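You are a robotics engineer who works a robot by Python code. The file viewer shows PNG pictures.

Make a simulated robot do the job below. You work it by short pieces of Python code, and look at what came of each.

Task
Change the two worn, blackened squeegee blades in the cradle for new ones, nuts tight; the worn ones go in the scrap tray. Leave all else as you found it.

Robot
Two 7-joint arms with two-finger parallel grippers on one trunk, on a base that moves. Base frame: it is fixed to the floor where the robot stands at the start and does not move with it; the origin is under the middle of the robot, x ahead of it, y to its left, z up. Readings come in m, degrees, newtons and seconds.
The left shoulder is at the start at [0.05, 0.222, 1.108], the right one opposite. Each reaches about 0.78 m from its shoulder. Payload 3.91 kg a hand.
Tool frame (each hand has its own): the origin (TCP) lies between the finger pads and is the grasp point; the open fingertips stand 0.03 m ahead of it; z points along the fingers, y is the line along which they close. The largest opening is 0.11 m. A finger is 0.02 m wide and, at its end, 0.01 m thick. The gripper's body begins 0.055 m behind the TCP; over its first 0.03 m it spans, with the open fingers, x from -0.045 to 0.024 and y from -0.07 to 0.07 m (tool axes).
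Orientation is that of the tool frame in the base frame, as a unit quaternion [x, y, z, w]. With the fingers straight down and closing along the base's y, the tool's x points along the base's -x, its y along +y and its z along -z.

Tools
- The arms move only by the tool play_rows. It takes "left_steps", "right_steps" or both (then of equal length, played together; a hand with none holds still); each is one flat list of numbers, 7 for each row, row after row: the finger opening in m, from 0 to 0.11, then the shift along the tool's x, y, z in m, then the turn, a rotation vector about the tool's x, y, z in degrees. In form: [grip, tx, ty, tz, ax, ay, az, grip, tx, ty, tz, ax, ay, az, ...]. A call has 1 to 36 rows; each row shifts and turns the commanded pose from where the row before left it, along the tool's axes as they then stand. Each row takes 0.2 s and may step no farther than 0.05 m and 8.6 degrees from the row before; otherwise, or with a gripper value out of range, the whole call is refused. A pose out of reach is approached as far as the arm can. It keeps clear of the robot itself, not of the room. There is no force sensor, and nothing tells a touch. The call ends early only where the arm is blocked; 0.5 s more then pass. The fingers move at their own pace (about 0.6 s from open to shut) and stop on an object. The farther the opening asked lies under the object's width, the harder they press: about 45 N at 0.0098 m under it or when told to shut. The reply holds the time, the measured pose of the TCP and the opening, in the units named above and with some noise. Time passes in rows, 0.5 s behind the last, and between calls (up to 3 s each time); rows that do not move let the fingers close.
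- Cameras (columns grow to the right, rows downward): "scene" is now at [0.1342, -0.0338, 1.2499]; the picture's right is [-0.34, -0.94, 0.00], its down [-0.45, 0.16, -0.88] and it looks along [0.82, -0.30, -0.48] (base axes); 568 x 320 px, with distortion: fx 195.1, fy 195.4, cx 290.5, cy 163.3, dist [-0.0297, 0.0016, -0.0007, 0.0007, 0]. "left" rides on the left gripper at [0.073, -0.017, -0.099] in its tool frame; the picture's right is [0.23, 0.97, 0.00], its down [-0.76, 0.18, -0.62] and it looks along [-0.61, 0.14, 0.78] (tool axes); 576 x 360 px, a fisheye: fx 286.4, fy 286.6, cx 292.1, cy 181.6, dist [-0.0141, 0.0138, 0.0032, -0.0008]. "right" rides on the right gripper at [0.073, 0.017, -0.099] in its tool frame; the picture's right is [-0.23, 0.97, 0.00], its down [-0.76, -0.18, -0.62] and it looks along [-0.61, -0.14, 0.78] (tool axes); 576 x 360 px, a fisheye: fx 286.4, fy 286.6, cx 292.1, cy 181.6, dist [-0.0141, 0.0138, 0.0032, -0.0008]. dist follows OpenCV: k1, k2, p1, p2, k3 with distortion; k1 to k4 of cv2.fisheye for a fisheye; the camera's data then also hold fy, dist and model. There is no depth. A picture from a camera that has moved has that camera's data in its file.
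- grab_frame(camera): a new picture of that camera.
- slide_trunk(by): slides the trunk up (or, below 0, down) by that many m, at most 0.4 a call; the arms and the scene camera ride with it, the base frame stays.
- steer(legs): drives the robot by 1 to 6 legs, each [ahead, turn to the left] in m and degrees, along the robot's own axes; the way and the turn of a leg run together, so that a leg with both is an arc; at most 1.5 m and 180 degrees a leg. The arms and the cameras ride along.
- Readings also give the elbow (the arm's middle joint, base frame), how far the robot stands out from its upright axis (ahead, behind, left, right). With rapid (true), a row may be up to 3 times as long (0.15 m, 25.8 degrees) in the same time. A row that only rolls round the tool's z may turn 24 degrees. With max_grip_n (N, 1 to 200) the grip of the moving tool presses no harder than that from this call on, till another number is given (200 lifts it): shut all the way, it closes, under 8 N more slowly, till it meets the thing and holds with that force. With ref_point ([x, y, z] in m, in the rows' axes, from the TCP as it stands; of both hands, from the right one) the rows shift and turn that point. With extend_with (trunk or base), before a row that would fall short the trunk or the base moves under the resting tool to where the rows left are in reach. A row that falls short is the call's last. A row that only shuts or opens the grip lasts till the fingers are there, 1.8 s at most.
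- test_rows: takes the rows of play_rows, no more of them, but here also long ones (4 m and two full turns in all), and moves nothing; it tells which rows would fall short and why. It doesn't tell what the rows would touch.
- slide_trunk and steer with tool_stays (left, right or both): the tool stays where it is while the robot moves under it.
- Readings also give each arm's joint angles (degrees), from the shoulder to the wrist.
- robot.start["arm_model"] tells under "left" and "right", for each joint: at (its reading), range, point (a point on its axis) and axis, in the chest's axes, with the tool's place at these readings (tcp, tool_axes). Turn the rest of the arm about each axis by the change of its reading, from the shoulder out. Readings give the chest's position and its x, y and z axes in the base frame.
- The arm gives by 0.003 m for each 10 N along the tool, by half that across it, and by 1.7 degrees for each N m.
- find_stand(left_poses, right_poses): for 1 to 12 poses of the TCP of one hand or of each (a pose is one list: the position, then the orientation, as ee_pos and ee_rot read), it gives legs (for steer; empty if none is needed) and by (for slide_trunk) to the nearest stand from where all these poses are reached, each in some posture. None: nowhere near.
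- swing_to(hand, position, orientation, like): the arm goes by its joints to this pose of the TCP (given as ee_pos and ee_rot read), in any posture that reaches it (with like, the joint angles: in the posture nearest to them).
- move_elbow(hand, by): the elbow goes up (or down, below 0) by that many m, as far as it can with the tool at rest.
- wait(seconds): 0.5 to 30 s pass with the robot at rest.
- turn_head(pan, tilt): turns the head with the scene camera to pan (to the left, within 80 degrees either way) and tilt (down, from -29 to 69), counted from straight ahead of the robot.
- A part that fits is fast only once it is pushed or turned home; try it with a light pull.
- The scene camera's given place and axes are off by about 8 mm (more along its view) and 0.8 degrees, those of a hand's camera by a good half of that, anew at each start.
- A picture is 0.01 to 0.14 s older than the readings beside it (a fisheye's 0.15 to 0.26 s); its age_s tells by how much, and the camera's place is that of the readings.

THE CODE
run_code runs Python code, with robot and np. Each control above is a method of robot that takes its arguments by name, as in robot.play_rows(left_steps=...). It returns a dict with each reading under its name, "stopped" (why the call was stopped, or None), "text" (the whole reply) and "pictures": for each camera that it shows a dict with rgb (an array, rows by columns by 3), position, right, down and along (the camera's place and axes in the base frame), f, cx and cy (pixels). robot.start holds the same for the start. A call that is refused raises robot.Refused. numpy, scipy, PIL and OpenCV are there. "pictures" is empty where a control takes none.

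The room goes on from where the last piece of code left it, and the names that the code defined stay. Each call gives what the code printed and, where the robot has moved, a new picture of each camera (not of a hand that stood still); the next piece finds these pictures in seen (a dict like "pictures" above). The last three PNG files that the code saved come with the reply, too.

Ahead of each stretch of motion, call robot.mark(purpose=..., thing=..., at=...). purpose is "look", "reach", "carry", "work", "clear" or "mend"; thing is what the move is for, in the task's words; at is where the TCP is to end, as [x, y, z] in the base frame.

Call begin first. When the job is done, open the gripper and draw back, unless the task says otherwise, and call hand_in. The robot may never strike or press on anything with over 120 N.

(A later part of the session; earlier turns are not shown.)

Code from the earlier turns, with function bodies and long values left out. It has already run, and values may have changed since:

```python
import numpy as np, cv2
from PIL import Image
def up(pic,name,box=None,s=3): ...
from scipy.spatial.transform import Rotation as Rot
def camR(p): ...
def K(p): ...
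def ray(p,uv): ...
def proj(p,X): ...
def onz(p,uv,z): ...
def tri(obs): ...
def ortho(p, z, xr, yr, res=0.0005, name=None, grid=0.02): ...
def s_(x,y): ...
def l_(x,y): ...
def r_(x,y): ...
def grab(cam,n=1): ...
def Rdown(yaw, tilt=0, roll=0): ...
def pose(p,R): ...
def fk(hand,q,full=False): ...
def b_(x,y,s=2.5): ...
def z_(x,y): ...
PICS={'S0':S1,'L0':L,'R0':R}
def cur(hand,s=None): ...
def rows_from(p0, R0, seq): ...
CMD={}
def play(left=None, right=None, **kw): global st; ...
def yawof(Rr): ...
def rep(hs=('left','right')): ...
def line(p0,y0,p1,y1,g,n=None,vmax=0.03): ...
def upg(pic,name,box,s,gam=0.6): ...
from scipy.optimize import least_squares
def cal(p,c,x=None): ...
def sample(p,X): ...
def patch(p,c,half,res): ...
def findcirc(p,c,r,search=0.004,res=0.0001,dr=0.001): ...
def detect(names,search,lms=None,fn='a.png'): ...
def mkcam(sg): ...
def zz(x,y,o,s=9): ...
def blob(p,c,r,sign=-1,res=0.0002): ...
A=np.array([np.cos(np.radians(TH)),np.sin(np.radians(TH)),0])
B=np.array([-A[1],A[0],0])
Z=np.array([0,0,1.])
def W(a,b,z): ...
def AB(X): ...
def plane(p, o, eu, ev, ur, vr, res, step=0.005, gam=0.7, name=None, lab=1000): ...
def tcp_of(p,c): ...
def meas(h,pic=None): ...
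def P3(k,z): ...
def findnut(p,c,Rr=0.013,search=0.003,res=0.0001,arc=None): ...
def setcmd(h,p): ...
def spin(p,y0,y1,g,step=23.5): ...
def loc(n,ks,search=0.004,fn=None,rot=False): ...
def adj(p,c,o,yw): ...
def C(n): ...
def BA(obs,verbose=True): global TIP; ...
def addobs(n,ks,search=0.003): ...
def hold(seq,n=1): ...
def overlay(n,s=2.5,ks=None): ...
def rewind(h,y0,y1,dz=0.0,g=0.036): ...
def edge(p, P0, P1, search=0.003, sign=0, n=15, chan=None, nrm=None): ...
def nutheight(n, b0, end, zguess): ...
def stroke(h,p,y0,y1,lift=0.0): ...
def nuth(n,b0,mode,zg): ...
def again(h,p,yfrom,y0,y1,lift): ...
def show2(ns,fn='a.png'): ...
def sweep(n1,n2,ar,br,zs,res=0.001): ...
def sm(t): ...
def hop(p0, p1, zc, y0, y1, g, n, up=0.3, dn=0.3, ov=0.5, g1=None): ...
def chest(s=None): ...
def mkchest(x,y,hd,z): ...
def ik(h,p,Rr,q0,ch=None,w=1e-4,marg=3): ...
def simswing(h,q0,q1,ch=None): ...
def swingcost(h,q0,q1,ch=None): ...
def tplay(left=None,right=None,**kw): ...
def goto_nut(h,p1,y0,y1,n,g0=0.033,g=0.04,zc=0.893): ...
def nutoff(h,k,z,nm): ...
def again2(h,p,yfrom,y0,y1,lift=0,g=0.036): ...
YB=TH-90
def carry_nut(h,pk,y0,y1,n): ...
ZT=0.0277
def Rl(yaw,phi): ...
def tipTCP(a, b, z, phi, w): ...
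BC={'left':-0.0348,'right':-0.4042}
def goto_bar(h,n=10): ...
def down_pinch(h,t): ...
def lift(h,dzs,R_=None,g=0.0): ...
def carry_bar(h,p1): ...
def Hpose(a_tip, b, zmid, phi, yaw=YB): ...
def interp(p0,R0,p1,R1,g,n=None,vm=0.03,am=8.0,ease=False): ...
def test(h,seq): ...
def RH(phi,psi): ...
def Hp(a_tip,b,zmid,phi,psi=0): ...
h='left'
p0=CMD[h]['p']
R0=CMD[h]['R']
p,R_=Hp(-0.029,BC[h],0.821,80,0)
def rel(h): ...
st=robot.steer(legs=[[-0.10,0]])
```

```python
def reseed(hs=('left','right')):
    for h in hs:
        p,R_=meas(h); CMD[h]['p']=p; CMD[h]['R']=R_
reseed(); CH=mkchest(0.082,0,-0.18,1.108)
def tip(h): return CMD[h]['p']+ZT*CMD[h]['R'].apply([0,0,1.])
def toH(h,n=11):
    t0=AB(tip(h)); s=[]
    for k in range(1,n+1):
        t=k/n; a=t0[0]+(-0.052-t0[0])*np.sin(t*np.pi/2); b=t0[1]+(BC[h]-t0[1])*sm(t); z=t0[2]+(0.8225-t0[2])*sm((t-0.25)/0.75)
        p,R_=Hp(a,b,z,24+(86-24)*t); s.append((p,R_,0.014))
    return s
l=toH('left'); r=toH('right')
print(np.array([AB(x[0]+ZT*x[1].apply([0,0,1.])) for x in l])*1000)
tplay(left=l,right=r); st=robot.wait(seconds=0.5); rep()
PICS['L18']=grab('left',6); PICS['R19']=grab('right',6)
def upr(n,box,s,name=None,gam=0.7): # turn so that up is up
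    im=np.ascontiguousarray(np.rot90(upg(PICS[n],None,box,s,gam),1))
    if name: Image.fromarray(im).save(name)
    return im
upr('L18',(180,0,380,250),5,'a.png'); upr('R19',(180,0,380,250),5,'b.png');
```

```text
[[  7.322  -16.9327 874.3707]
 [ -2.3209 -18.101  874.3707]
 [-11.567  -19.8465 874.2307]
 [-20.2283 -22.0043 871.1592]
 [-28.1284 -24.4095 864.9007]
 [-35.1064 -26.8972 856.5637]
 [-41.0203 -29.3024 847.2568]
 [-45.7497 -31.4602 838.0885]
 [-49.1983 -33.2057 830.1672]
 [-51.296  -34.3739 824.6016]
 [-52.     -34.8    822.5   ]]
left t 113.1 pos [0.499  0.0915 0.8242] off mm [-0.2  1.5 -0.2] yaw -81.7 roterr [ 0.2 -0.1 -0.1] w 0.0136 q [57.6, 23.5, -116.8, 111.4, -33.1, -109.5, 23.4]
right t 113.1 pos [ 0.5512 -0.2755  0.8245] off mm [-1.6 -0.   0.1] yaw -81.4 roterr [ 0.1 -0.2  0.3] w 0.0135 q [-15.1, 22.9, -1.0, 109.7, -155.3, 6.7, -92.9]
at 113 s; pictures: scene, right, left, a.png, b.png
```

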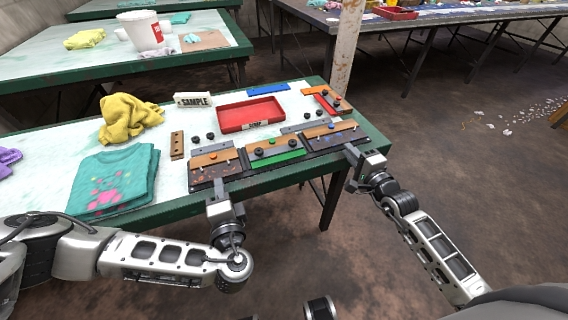

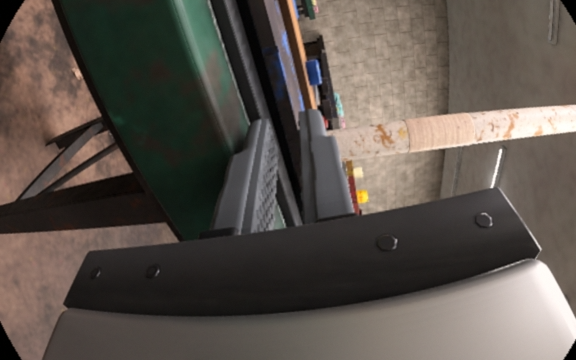

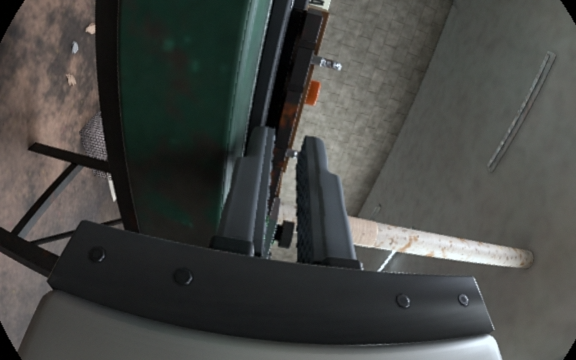

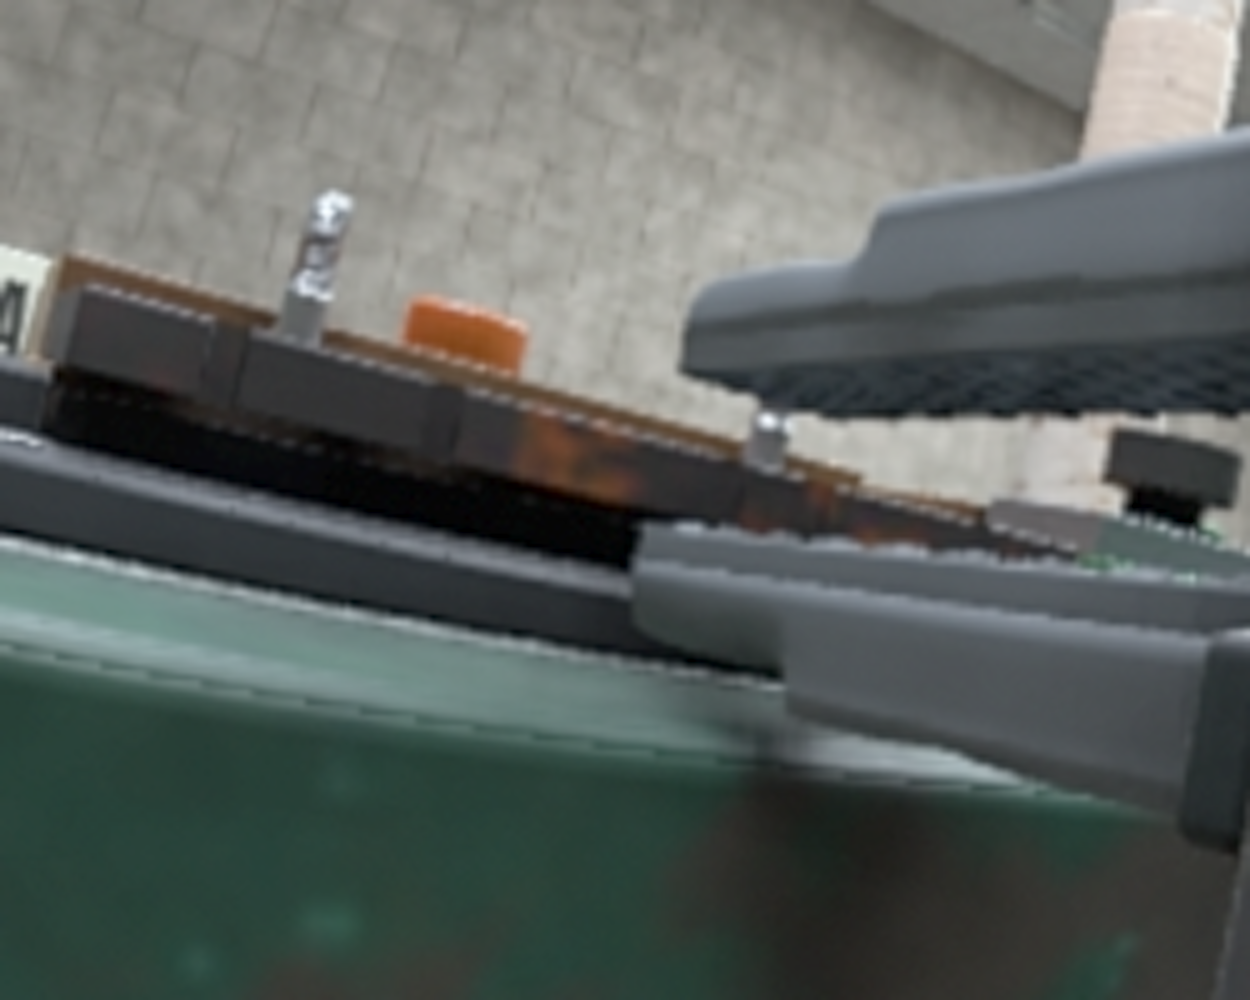

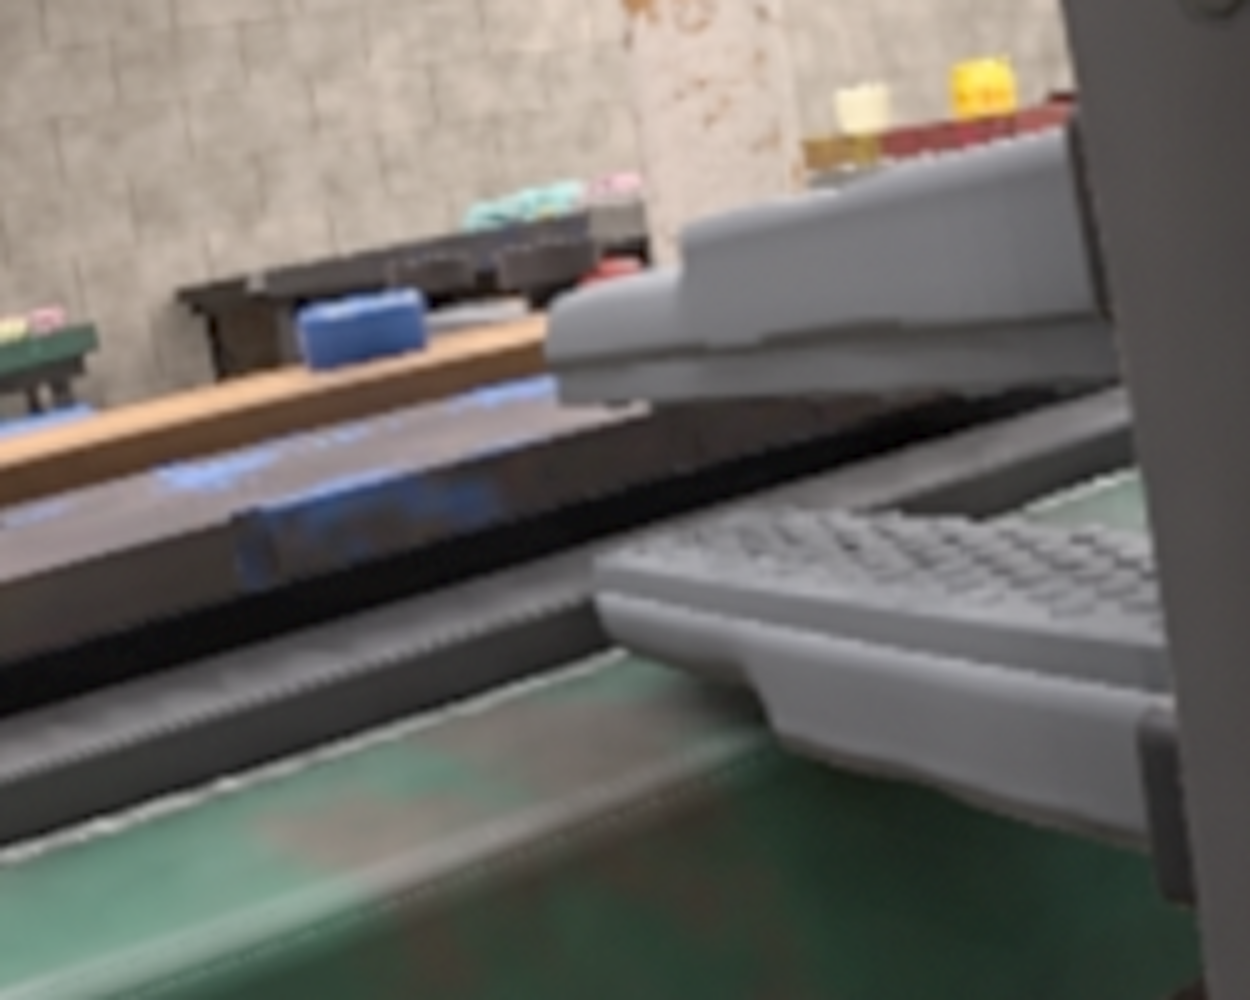

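```python
ims=[]
for n,h in [('L18','left'),('R19','right')]:
    p=C(n); t,R_=tcp_of(p,n[0]); tp=t+ZT*R_.apply([0,0,1.]); y=R_.apply([0,1.,0]); w=st[h+'_gripper_width']
    print(n,'cam',AB(p['position'])*1000,'tips',AB(tp+y*w/2)*1000,AB(tp-y*w/2)*1000)
    ims.append(plane(p,W(-0.0355,BC[h],0),-B,Z,(-0.075,0.045),(0.79,0.85),0.0001,0.005,0.55))
Image.fromarray(np.vstack(ims)).save('a.png')
p=C('L18'); plane(p,W(0,BC['left'],0),-B,Z,(-0.075,0.065),(0.81,0.86),0.0001,0.005,0.55,name='b.png');
```

```text
L18 cam [-174.6524   40.4973  817.5691] tips [-51.2327 -34.6078 829.2508] [-52.1919 -34.5721 815.6847]
R19 cam [-175.1777 -338.7554  847.0454] tips [ -51.774  -403.4887  828.4738] [ -52.685  -403.4969  815.0046]
at 113 s; pictures: a.png, b.png
```

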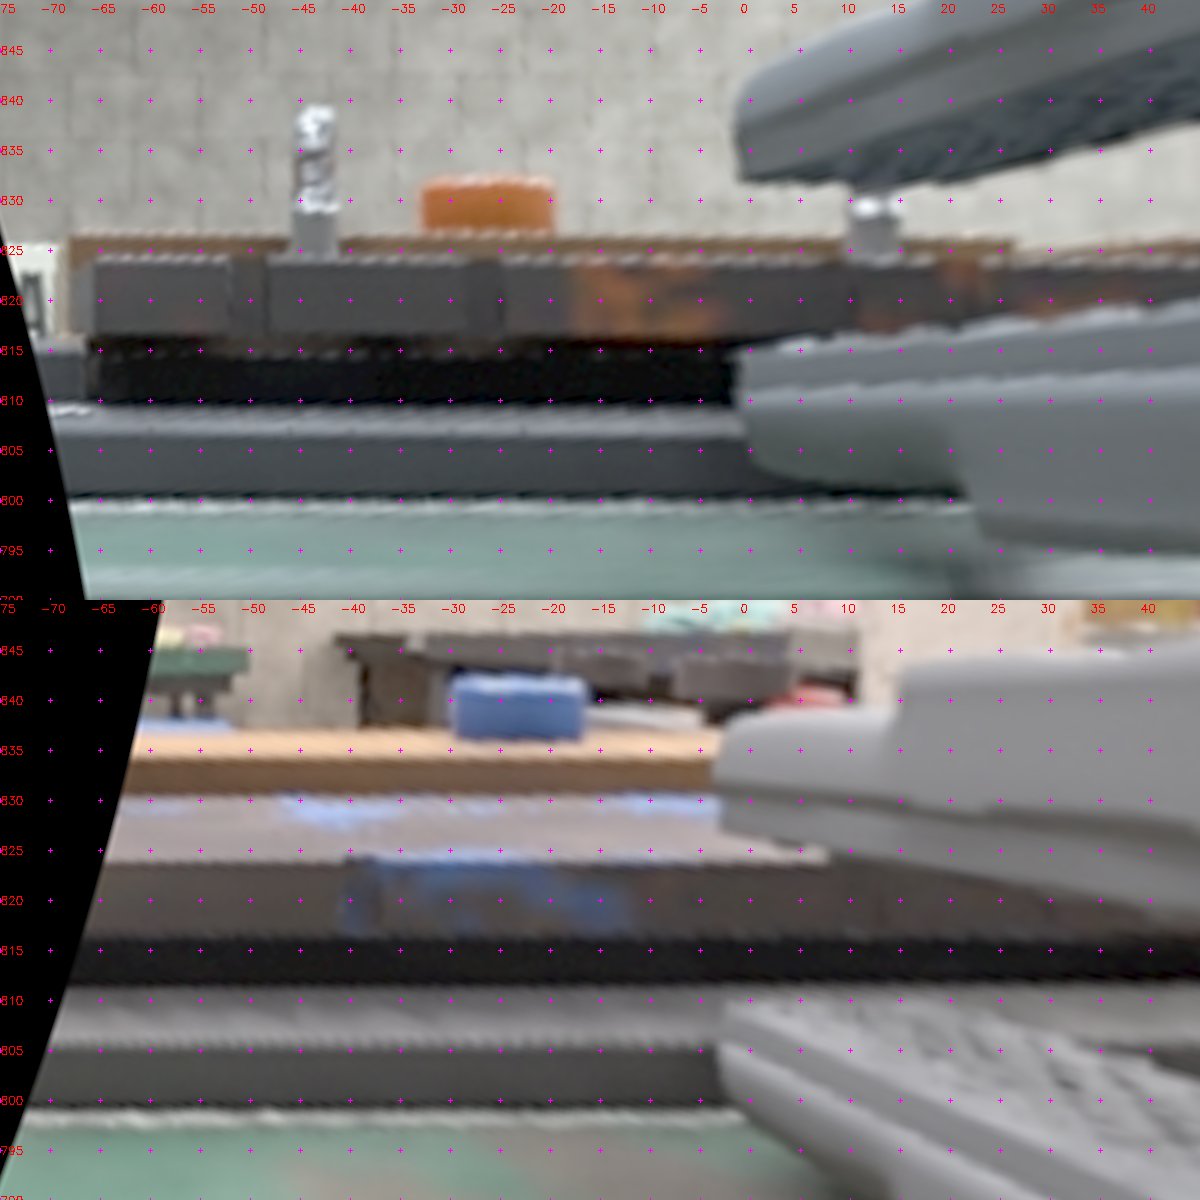

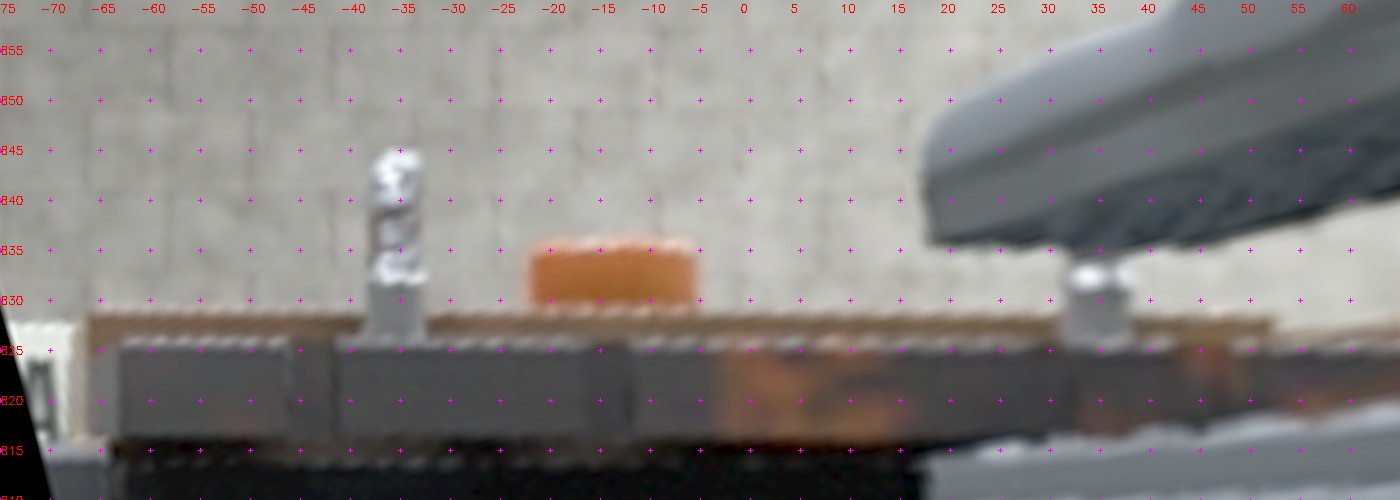

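```python
for n,h in [('L18','left'),('R19','right')]:
    t,R_=tcp_of(C(n),n[0]); CMD[h]['p']=t; CMD[h]['R']=R_
def Lp(h,a,z,phi,w,g=None):
    # pose for which the lower pad's tip edge is at (a,z); a,z in mm
    R_=Rl(YB,phi); f=np.radians(phi); c=np.cos(f)*A+np.sin(f)*Z
    return (W(a/1000,BC[h],z/1000)+c*w/2-ZT*R_.apply([0,0,1.]),R_,w if g is None else g)
ENT=[(-49,816.3,80),(-45.5,817,73),(-41.5,817,66),(-38,815.6,66),(-36,814.8,66),(-34,814.5,66),(-32,814.5,66),(-30.5,814.7,66)]
play(left=[Lp('left',a,z,f,0.014) for a,z,f in ENT],right=[Lp('right',a,z,f,0.014) for a,z,f in ENT]); st=robot.wait(seconds=0.5); rep()
def front(ns,fn='a.png',a=-0.0355):
    ims=[]
    for n,h in ns:
        PICS[n]=grab(h,5); p=C(n); t,R_=tcp_of(p,n[0]); tp=t+ZT*R_.apply([0,0,1.]); y=R_.apply([0,1.,0]); w=st[h+'_gripper_width']
        print(n,'tips',AB(tp+y*w/2)*1000,AB(tp-y*w/2)*1000)
        ims.append(plane(p,W(a,BC[h],0),-B,Z,(-0.075,0.045),(0.795,0.855),0.0001,0.005,0.55))
    Image.fromarray(np.vstack(ims)).save(fn)
front([('L19','left'),('R20','right')])
```

```text
left t 115.5 pos [0.516  0.0918 0.8343] off mm [-9.6 -2.1  1.9] yaw -81.6 roterr [-0.3  0.9  0.1] w 0.0141 q [58.7, 29.5, -101.5, 119.2, -10.1, -98.8, 13.9]
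right t 115.5 pos [ 0.57   -0.2732  0.8362] off mm [-9.2 -1.6  3.8] yaw -81.7 roterr [-0.2  0.8 -0.1] w 0.0139 q [-4.4, 16.2, 4.5, 116.2, -156.1, 47.2, -96.4]
L19 tips [-34.9153 -36.5664 827.5577] [-40.8716 -36.617  814.7777]
R20 tips [ -34.3669 -404.3241  830.9842] [ -40.1989 -404.3385  818.3668]
at 116 s; pictures: scene, right, left, a.png
```

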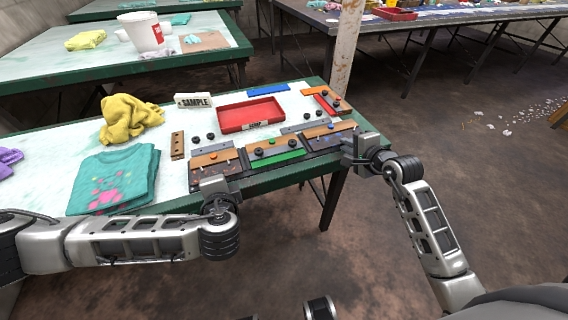

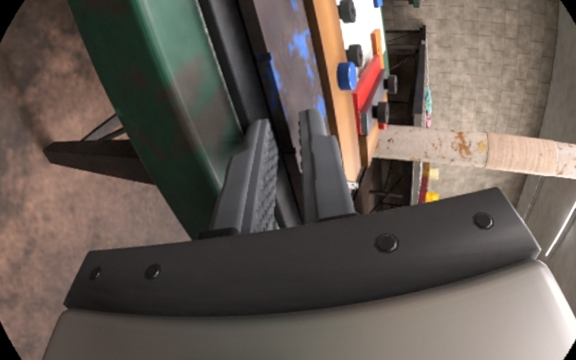

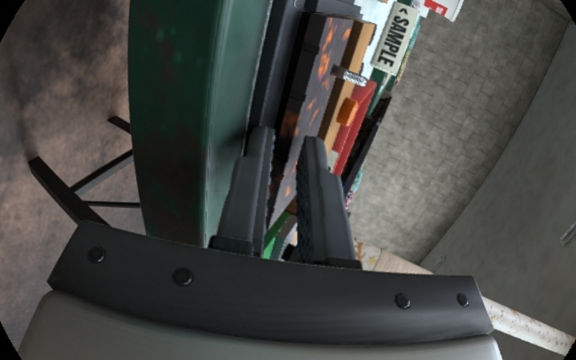

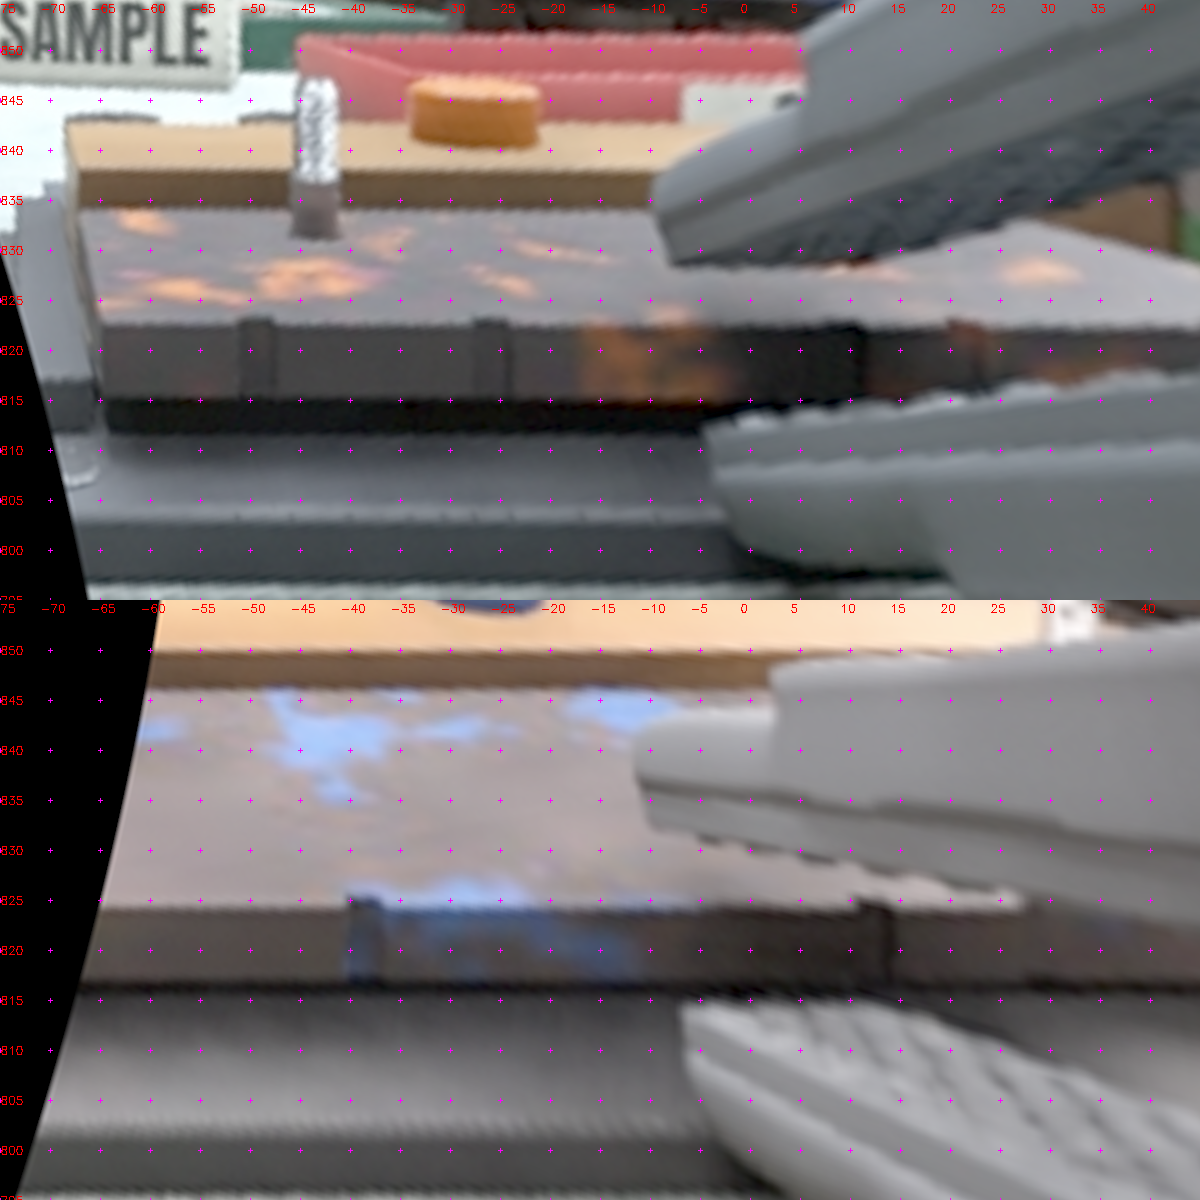

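```python
robot.mark(purpose='mend',thing='worn blades: ease off the cradle plate',at=list(Lp('left',-44,819,66,0.014)[0]))
play(left=[Lp('left',a,z,66,0.014) for a,z in [(-37,816),(-44,818.5)]],right=[Lp('right',a,z,66,0.014) for a,z in [(-37,816),(-44,818.5)]]); rep()
obs={'L18':dict(bt=824.2,bb=816.2,pt=806.5,pb=800.3,wf=826.6),
'R19':dict(bt=824.0,bb=816.2,pt=805.3,pb=799.0,wf=834.2,wr=837.0),
'L19':dict(bt=822.6,bb=815.0,pt=803.3,pb=796.7,wf=838.0,wr=842.7),
'R20':dict(bt=824.3,bb=816.4,pt=801.7,pb=795.7,wf=850.0)}
cams={n:AB(C(n)['position'])[[0,2]]*1000 for n in obs}; print(cams)
def f(x):
    ab,zt,zb,ap,zp,zq,zw=x[:7]; pts=dict(bt=(ab,zt),bb=(ab,zb),pt=(ap,zp),pb=(ap,zq),wf=(15.3,zw),wr=(58.3,zw)); r=[(ab+35.7)/0.5]
    for i,(n,o) in enumerate(obs.items()):
        c=cams[n]+x[7+2*i:9+2*i]; r+=list(x[7+2*i:9+2*i]/1.0)
        for k,v in o.items():
            sl=(v-cams[n][1])/(-35.5-cams[n][0]); r.append((c[1]+sl*(pts[k][0]-c[0])-pts[k][1])/0.2)
    return r
s=least_squares(f,[-35.5,824,816,-42,807,800,829.5]+[0]*8); print(s.x.round(1),np.round(s.fun,1))
```

```text
left t 117.0 pos [0.5096 0.0919 0.8353] off mm [-2.6 -0.  -0.9] yaw -81.4 roterr [-0.3  0.1  0.3] w 0.0137 q [58.0, 29.3, -102.1, 120.3, -12.0, -100.7, 14.1]
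right t 117.0 pos [ 0.5652 -0.2752  0.8372] off mm [-0.6 -1.6  1. ] yaw -81.8 roterr [-0.2  0.1 -0.2] w 0.0135 q [-6.1, 16.5, 5.1, 117.8, -155.7, 46.3, -96.2]
{'L18': array([-174.6524,  817.5691]), 'R19': array([-175.1777,  847.0454]), 'L19': array([-154.8649,  860.2132]), 'R20': array([-142.7575,  892.0724])}
[-35.6 823.8 816.  -42.  806.9 801.  829.6   0.5  -0.2   0.   -0.3  -0.3   1.    0.   -0.5] [ 0.1  0.5 -0.2  0.8  0.  -0.5 -0.2  0.   0.  -0.3 -0.1 -0.   0.2 -0.1 -1.8  1.8 -0.3  1.  -1.4 -0.3  1.4 -0.1 -0.9  1.1  0.  -0.5  0.7  0.3 -1.1
  0.4 -0.2]
at 117 s; pictures: scene, right, left
```

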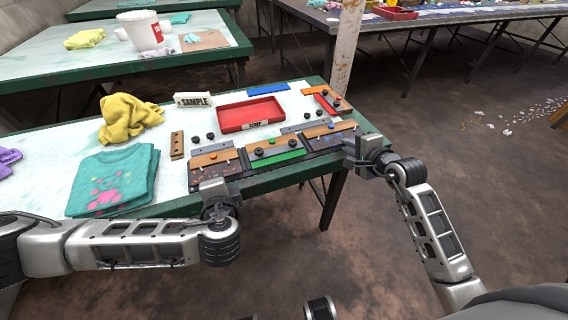

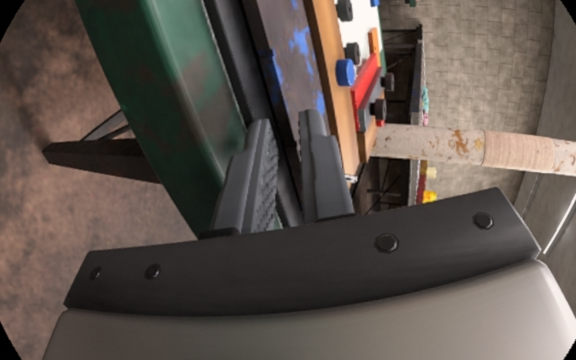

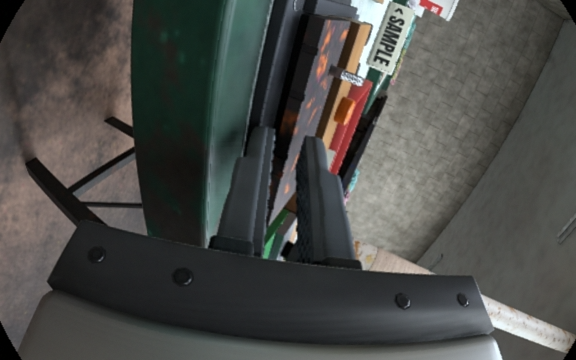

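```python
ZC=0.030
def Ip(h,a,z,dl,w,g=None):
    # lower pad's tip edge at (a,z) mm; dl = slope of the fingers below the horizontal
    phi=90-dl; R_=Rl(YB,phi); f=np.radians(phi); c=np.cos(f)*A+np.sin(f)*Z
    return (W(a/1000,BC[h],z/1000)+c*w/2-ZC*R_.apply([0,0,1.]),R_,w if g is None else g)
def Ep(h,a,z,dl,d,w,g=None): return Ip(h,a+d*np.cos(np.radians(dl)),z-d*np.sin(np.radians(dl)),dl,w,g)
robot.mark(purpose='reach',thing='worn blades, by their front overhang',at=list(Ip('left',-33.4,812.9,55,0.026)[0]))
PRE=[(-42,818,32,0.018),(-41.5,817.5,40,0.022),(-41,816.5,48,0.026),(-40,815.5,55,0.026)]
tplay(left=[Ip('left',*x) for x in PRE],right=[Ip('right',*x) for x in PRE]); st=robot.wait(seconds=0.5); rep()
def top(ns,z,fn='a.png',ar=(-0.06,0.065),ur=(-0.075,0.045),res=0.00017):
    ims=[]
    for n,h in ns:
        PICS[n]=grab(h,5); p=C(n); t,R_=tcp_of(p,n[0]); tp=t+ZC*R_.apply([0,0,1.]); y=R_.apply([0,1.,0]); w=st[h+'_gripper_width']
        print(n,'cam',AB(p['position'])*1000,'lower tip',AB(tp-y*w/2)*1000)
        ims.append(plane(p,W(0,BC[h],z),-B,A,ur,ar,res,0.005,0.55))
    Image.fromarray(np.hstack(ims)).save(fn)
top([('L20','left'),('R21','right')],0.8238)
```

```text
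left t 118.8 pos [0.5309 0.0928 0.8466] off mm [-1.  -2.  -0.9] yaw -81.2 roterr [-0.2 -0.   0.4] w 0.0259 q [64.1, 31.8, -83.7, 116.2, 32.0, -92.9, -0.2]
right t 118.8 pos [ 0.5854 -0.2712  0.8478] off mm [-0.1 -0.5  0.3] yaw -82.0 roterr [-0.1 -0.2 -0.3] w 0.0254 q [18.3, 23.1, -4.8, 110.1, -155.0, 89.4, -84.9]
L20 cam [-113.9594   37.4957  916.8216] lower tip [-41.3132 -37.3949 815.4771]
R21 cam [ -88.3936 -339.3265  937.1595] lower tip [ -40.7534 -405.1031  816.6568]
at 119 s; pictures: scene, right, left, a.png
```

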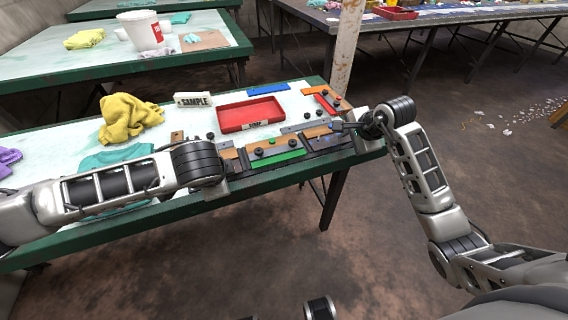

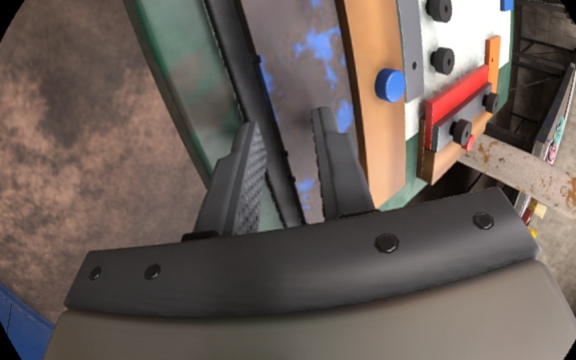

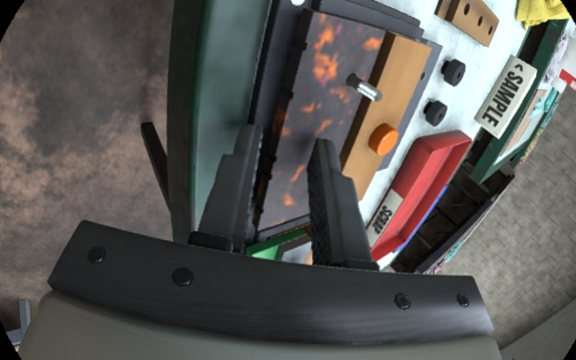

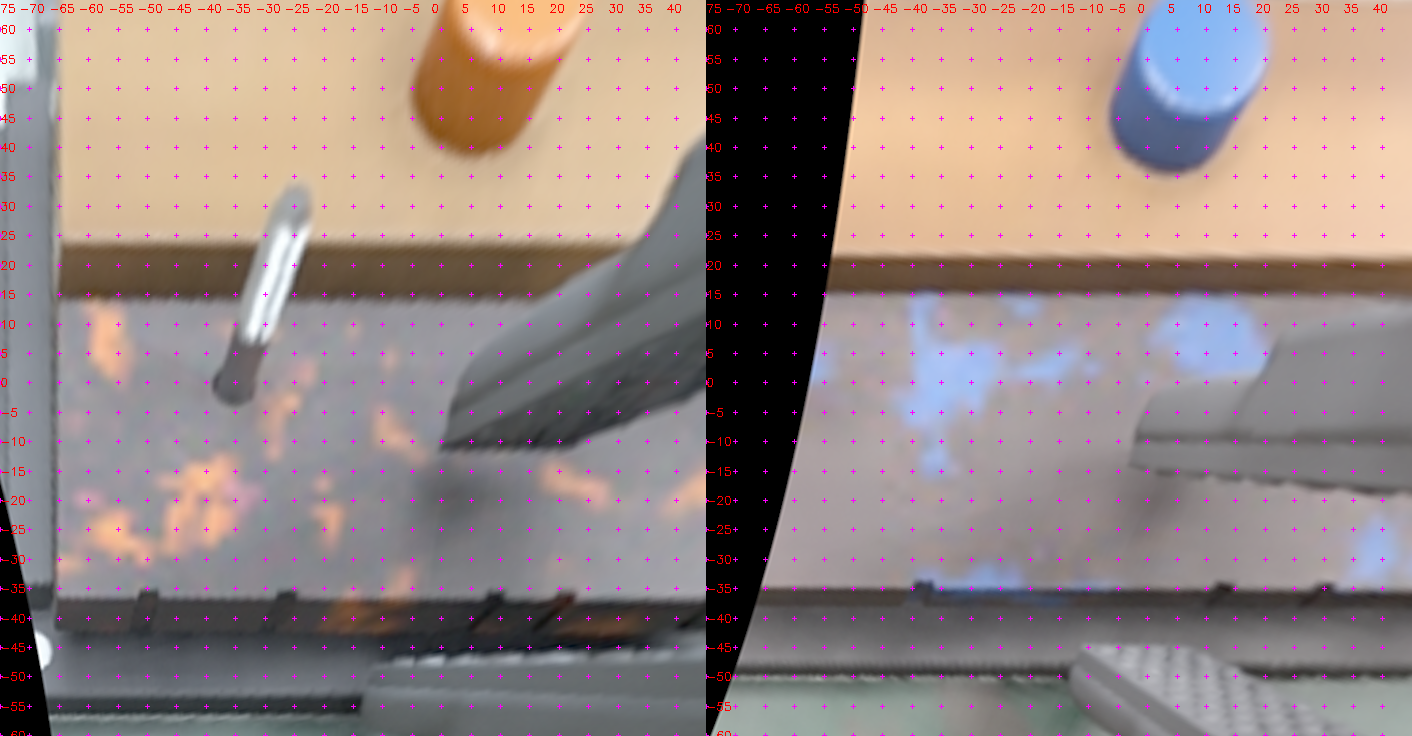

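```python
CMD['left']['p']=CMD['left']['p']+[0,0,-0.0007]; CMD['right']['p']=CMD['right']['p']-0.001*A+[0,0,0.0005]
robot.mark(purpose='work',thing='worn blades: prise up the front edge and pinch it',at=list(Ep('left',-34.5,820.5,6,11,0.008)[0]))
def hook(h):
    return [Ip(h,-37.5,813.6,55,0.026),Ip(h,-35,813.0,55,0.026),Ep(h,-35,816,55,3.8,0.026),Ep(h,-33.3,816.3,55,3.8,0.026),Ep(h,-33.0,818,52,3.8,0.026),Ep(h,-33.2,819.5,46,3.8,0.026),Ep(h,-33.5,820.3,39,4.3,0.026)]
tplay(left=hook('left'),right=hook('right')); st=robot.wait(seconds=0.5); rep()
front([('L21','left'),('R22','right')])
```

```text
left t 121.0 pos [0.5312 0.094  0.8471] off mm [-1.9 -1.   0.5] yaw -81.4 roterr [-0.2  0.4  0.3] w 0.0258 q [62.0, 31.4, -91.1, 119.9, 11.3, -95.0, 6.3]
right t 121.0 pos [ 0.5866 -0.2717  0.8467] off mm [-0.2 -1.2  0.1] yaw -81.6 roterr [0.3 0.7 0.1] w 0.0258 q [8.0, 29.6, -6.0, 114.8, -154.5, 66.4, -79.9]
L21 tips [-17.869  -37.6599 839.4835] [-34.2367 -37.8059 819.5406]
R22 tips [ -17.7108 -405.2493  839.5567] [ -34.1474 -405.1789  819.6702]
at 121 s; pictures: scene, right, left, a.png
```

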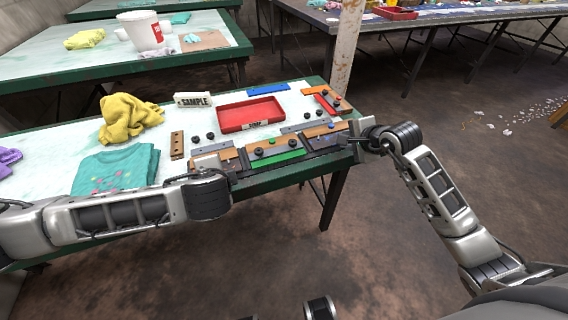

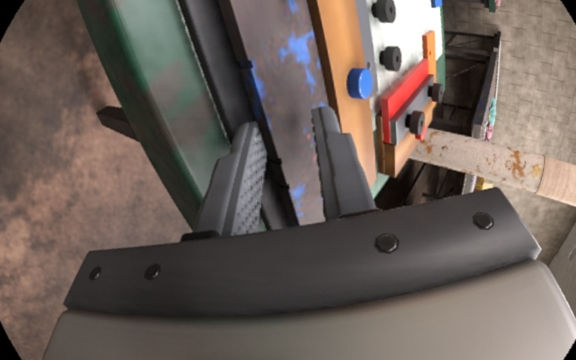

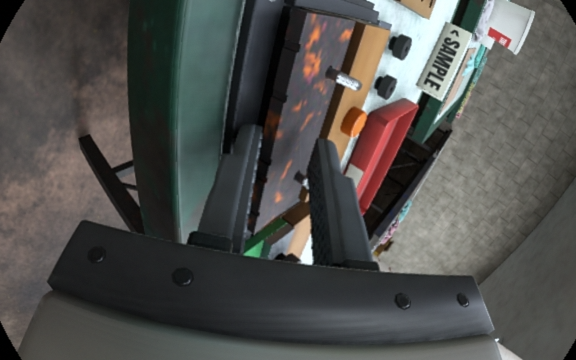

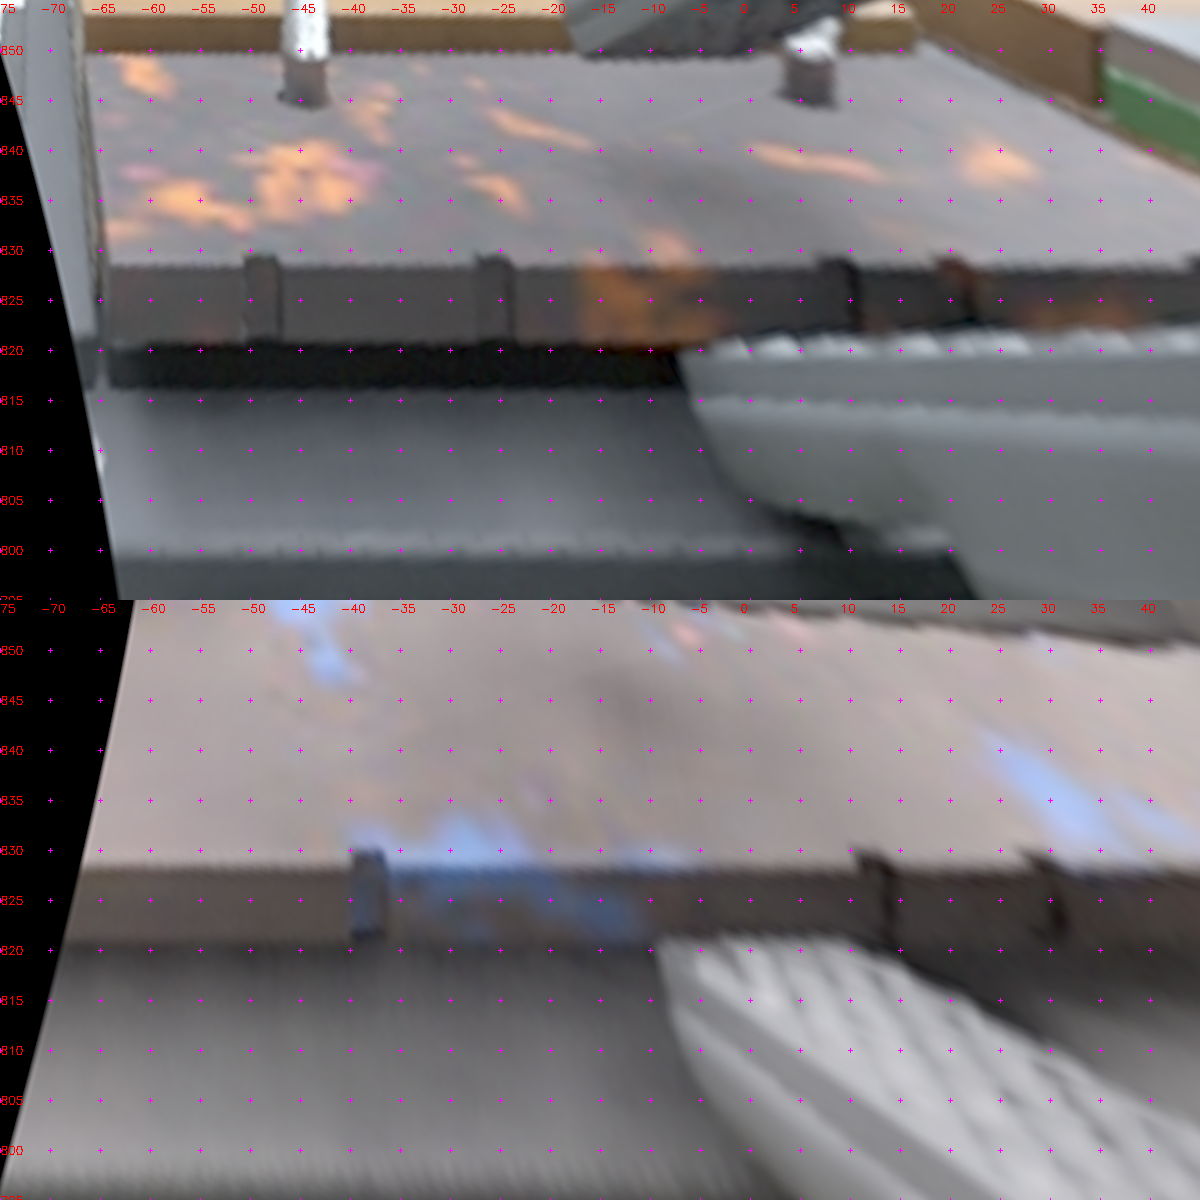

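```python
def slide(h):
    return [Ep(h,-34.0,820.6,32,6,0.026),Ep(h,-34.3,820.8,25,7.5,0.022),Ep(h,-34.5,820.8,18,9,0.018),Ep(h,-34.6,820.8,11,10.5,0.014),Ep(h,-34.6,820.8,5,11.5,0.014),Ep(h,-34.6,820.0,4,11.5,0.008,0.0),Ep(h,-34.6,820.0,4,11.5,0.008,0.0)]
tplay(left=slide('left'),right=slide('right')); st=robot.wait(seconds=0.5); rep()
front([('L22','left'),('R23','right')])
```

```text
left t 123.1 pos [0.5232 0.093  0.8255] off mm [-2.5 -0.9  0.2] yaw -81.6 roterr [-0.  -0.2  0. ] w 0.0067 q [55.7, 25.2, -111.1, 108.6, -34.5, -103.6, 21.0]
right t 123.1 pos [ 0.5768 -0.2734  0.8265] off mm [-2.6 -1.8  1.2] yaw -81.6 roterr [ 0.2 -0.4  0. ] w 0.0067 q [-9.7, 21.2, -1.6, 106.1, -150.2, 8.5, -98.9]
L22 tips [-26.655  -37.0797 827.6267] [-27.0932 -37.0884 820.9411]
R23 tips [ -28.149  -405.673   828.3791] [ -28.5495 -405.642   821.6912]
at 123 s; pictures: scene, right, left, a.png
```

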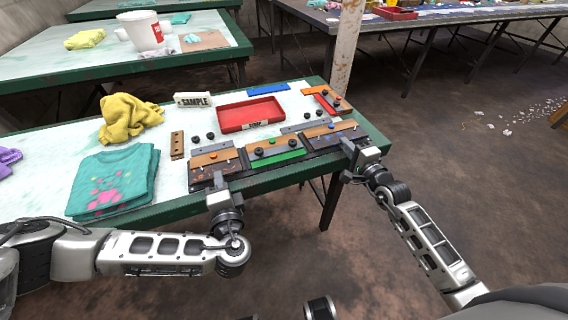

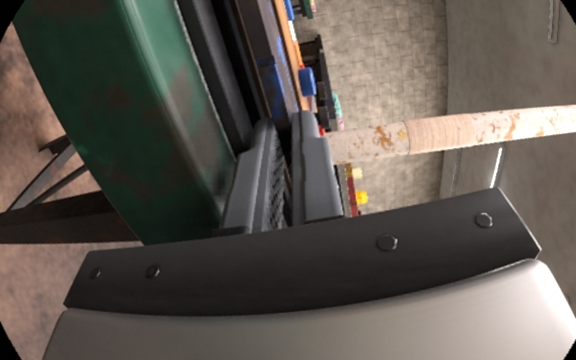

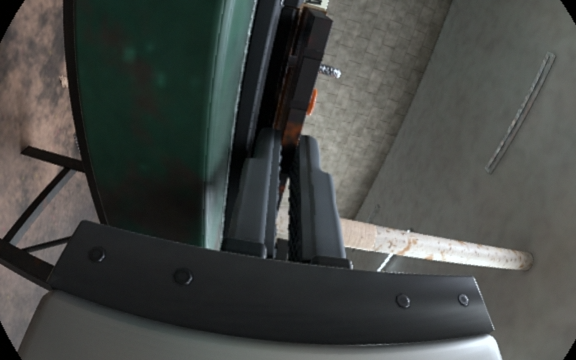

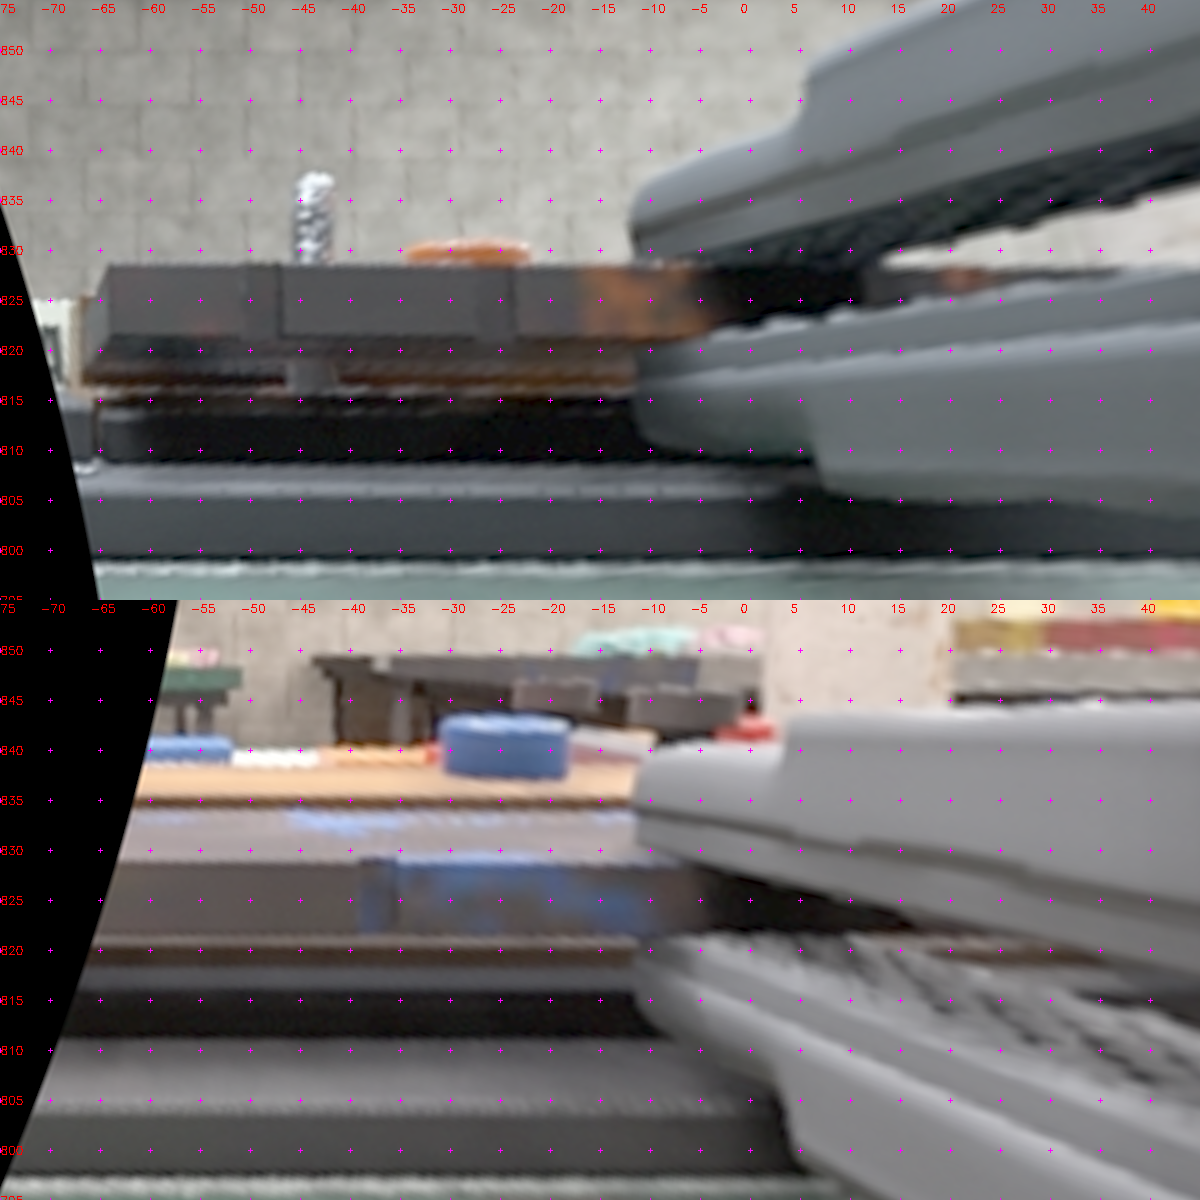

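```python
robot.mark(purpose='carry',thing='worn blades: off the studs to the scrap tray',at=list(W(0.19,-0.18,0.86)))
def liftb(h,zs,dls,a=-37.3): return [Ep(h,a,z,dl,11.5,0.008,0.0) for z,dl in zip(zs,dls)]
tplay(left=liftb('left',[821,824,828,833],[3,1.5,1,1]),right=liftb('right',[821,824,828,833],[3,1.5,1,1])); rep()
front([('L23','left'),('R24','right')])
```

```text
left t 124.9 pos [0.5232 0.0933 0.8398] off mm [ 0.4 -0.2  2.5] yaw -81.5 roterr [-0.1  0.1  0.1] w 0.007 q [53.7, 26.1, -108.6, 109.7, -39.0, -104.0, 18.1]
right t 124.9 pos [ 0.5767 -0.2721  0.837 ] off mm [ 0.2 -0.1 -0.3] yaw -81.5 roterr [0.1 0.  0.1] w 0.0067 q [-9.9, 20.1, -0.7, 106.8, -142.9, 6.9, -107.2]
L23 tips [-29.1731 -36.9923 841.7867] [-29.2997 -37.0094 834.7879]
R24 tips [ -27.7434 -405.6507  840.6249] [ -27.8638 -405.6453  833.926 ]
at 125 s; pictures: scene, right, left, a.png
```

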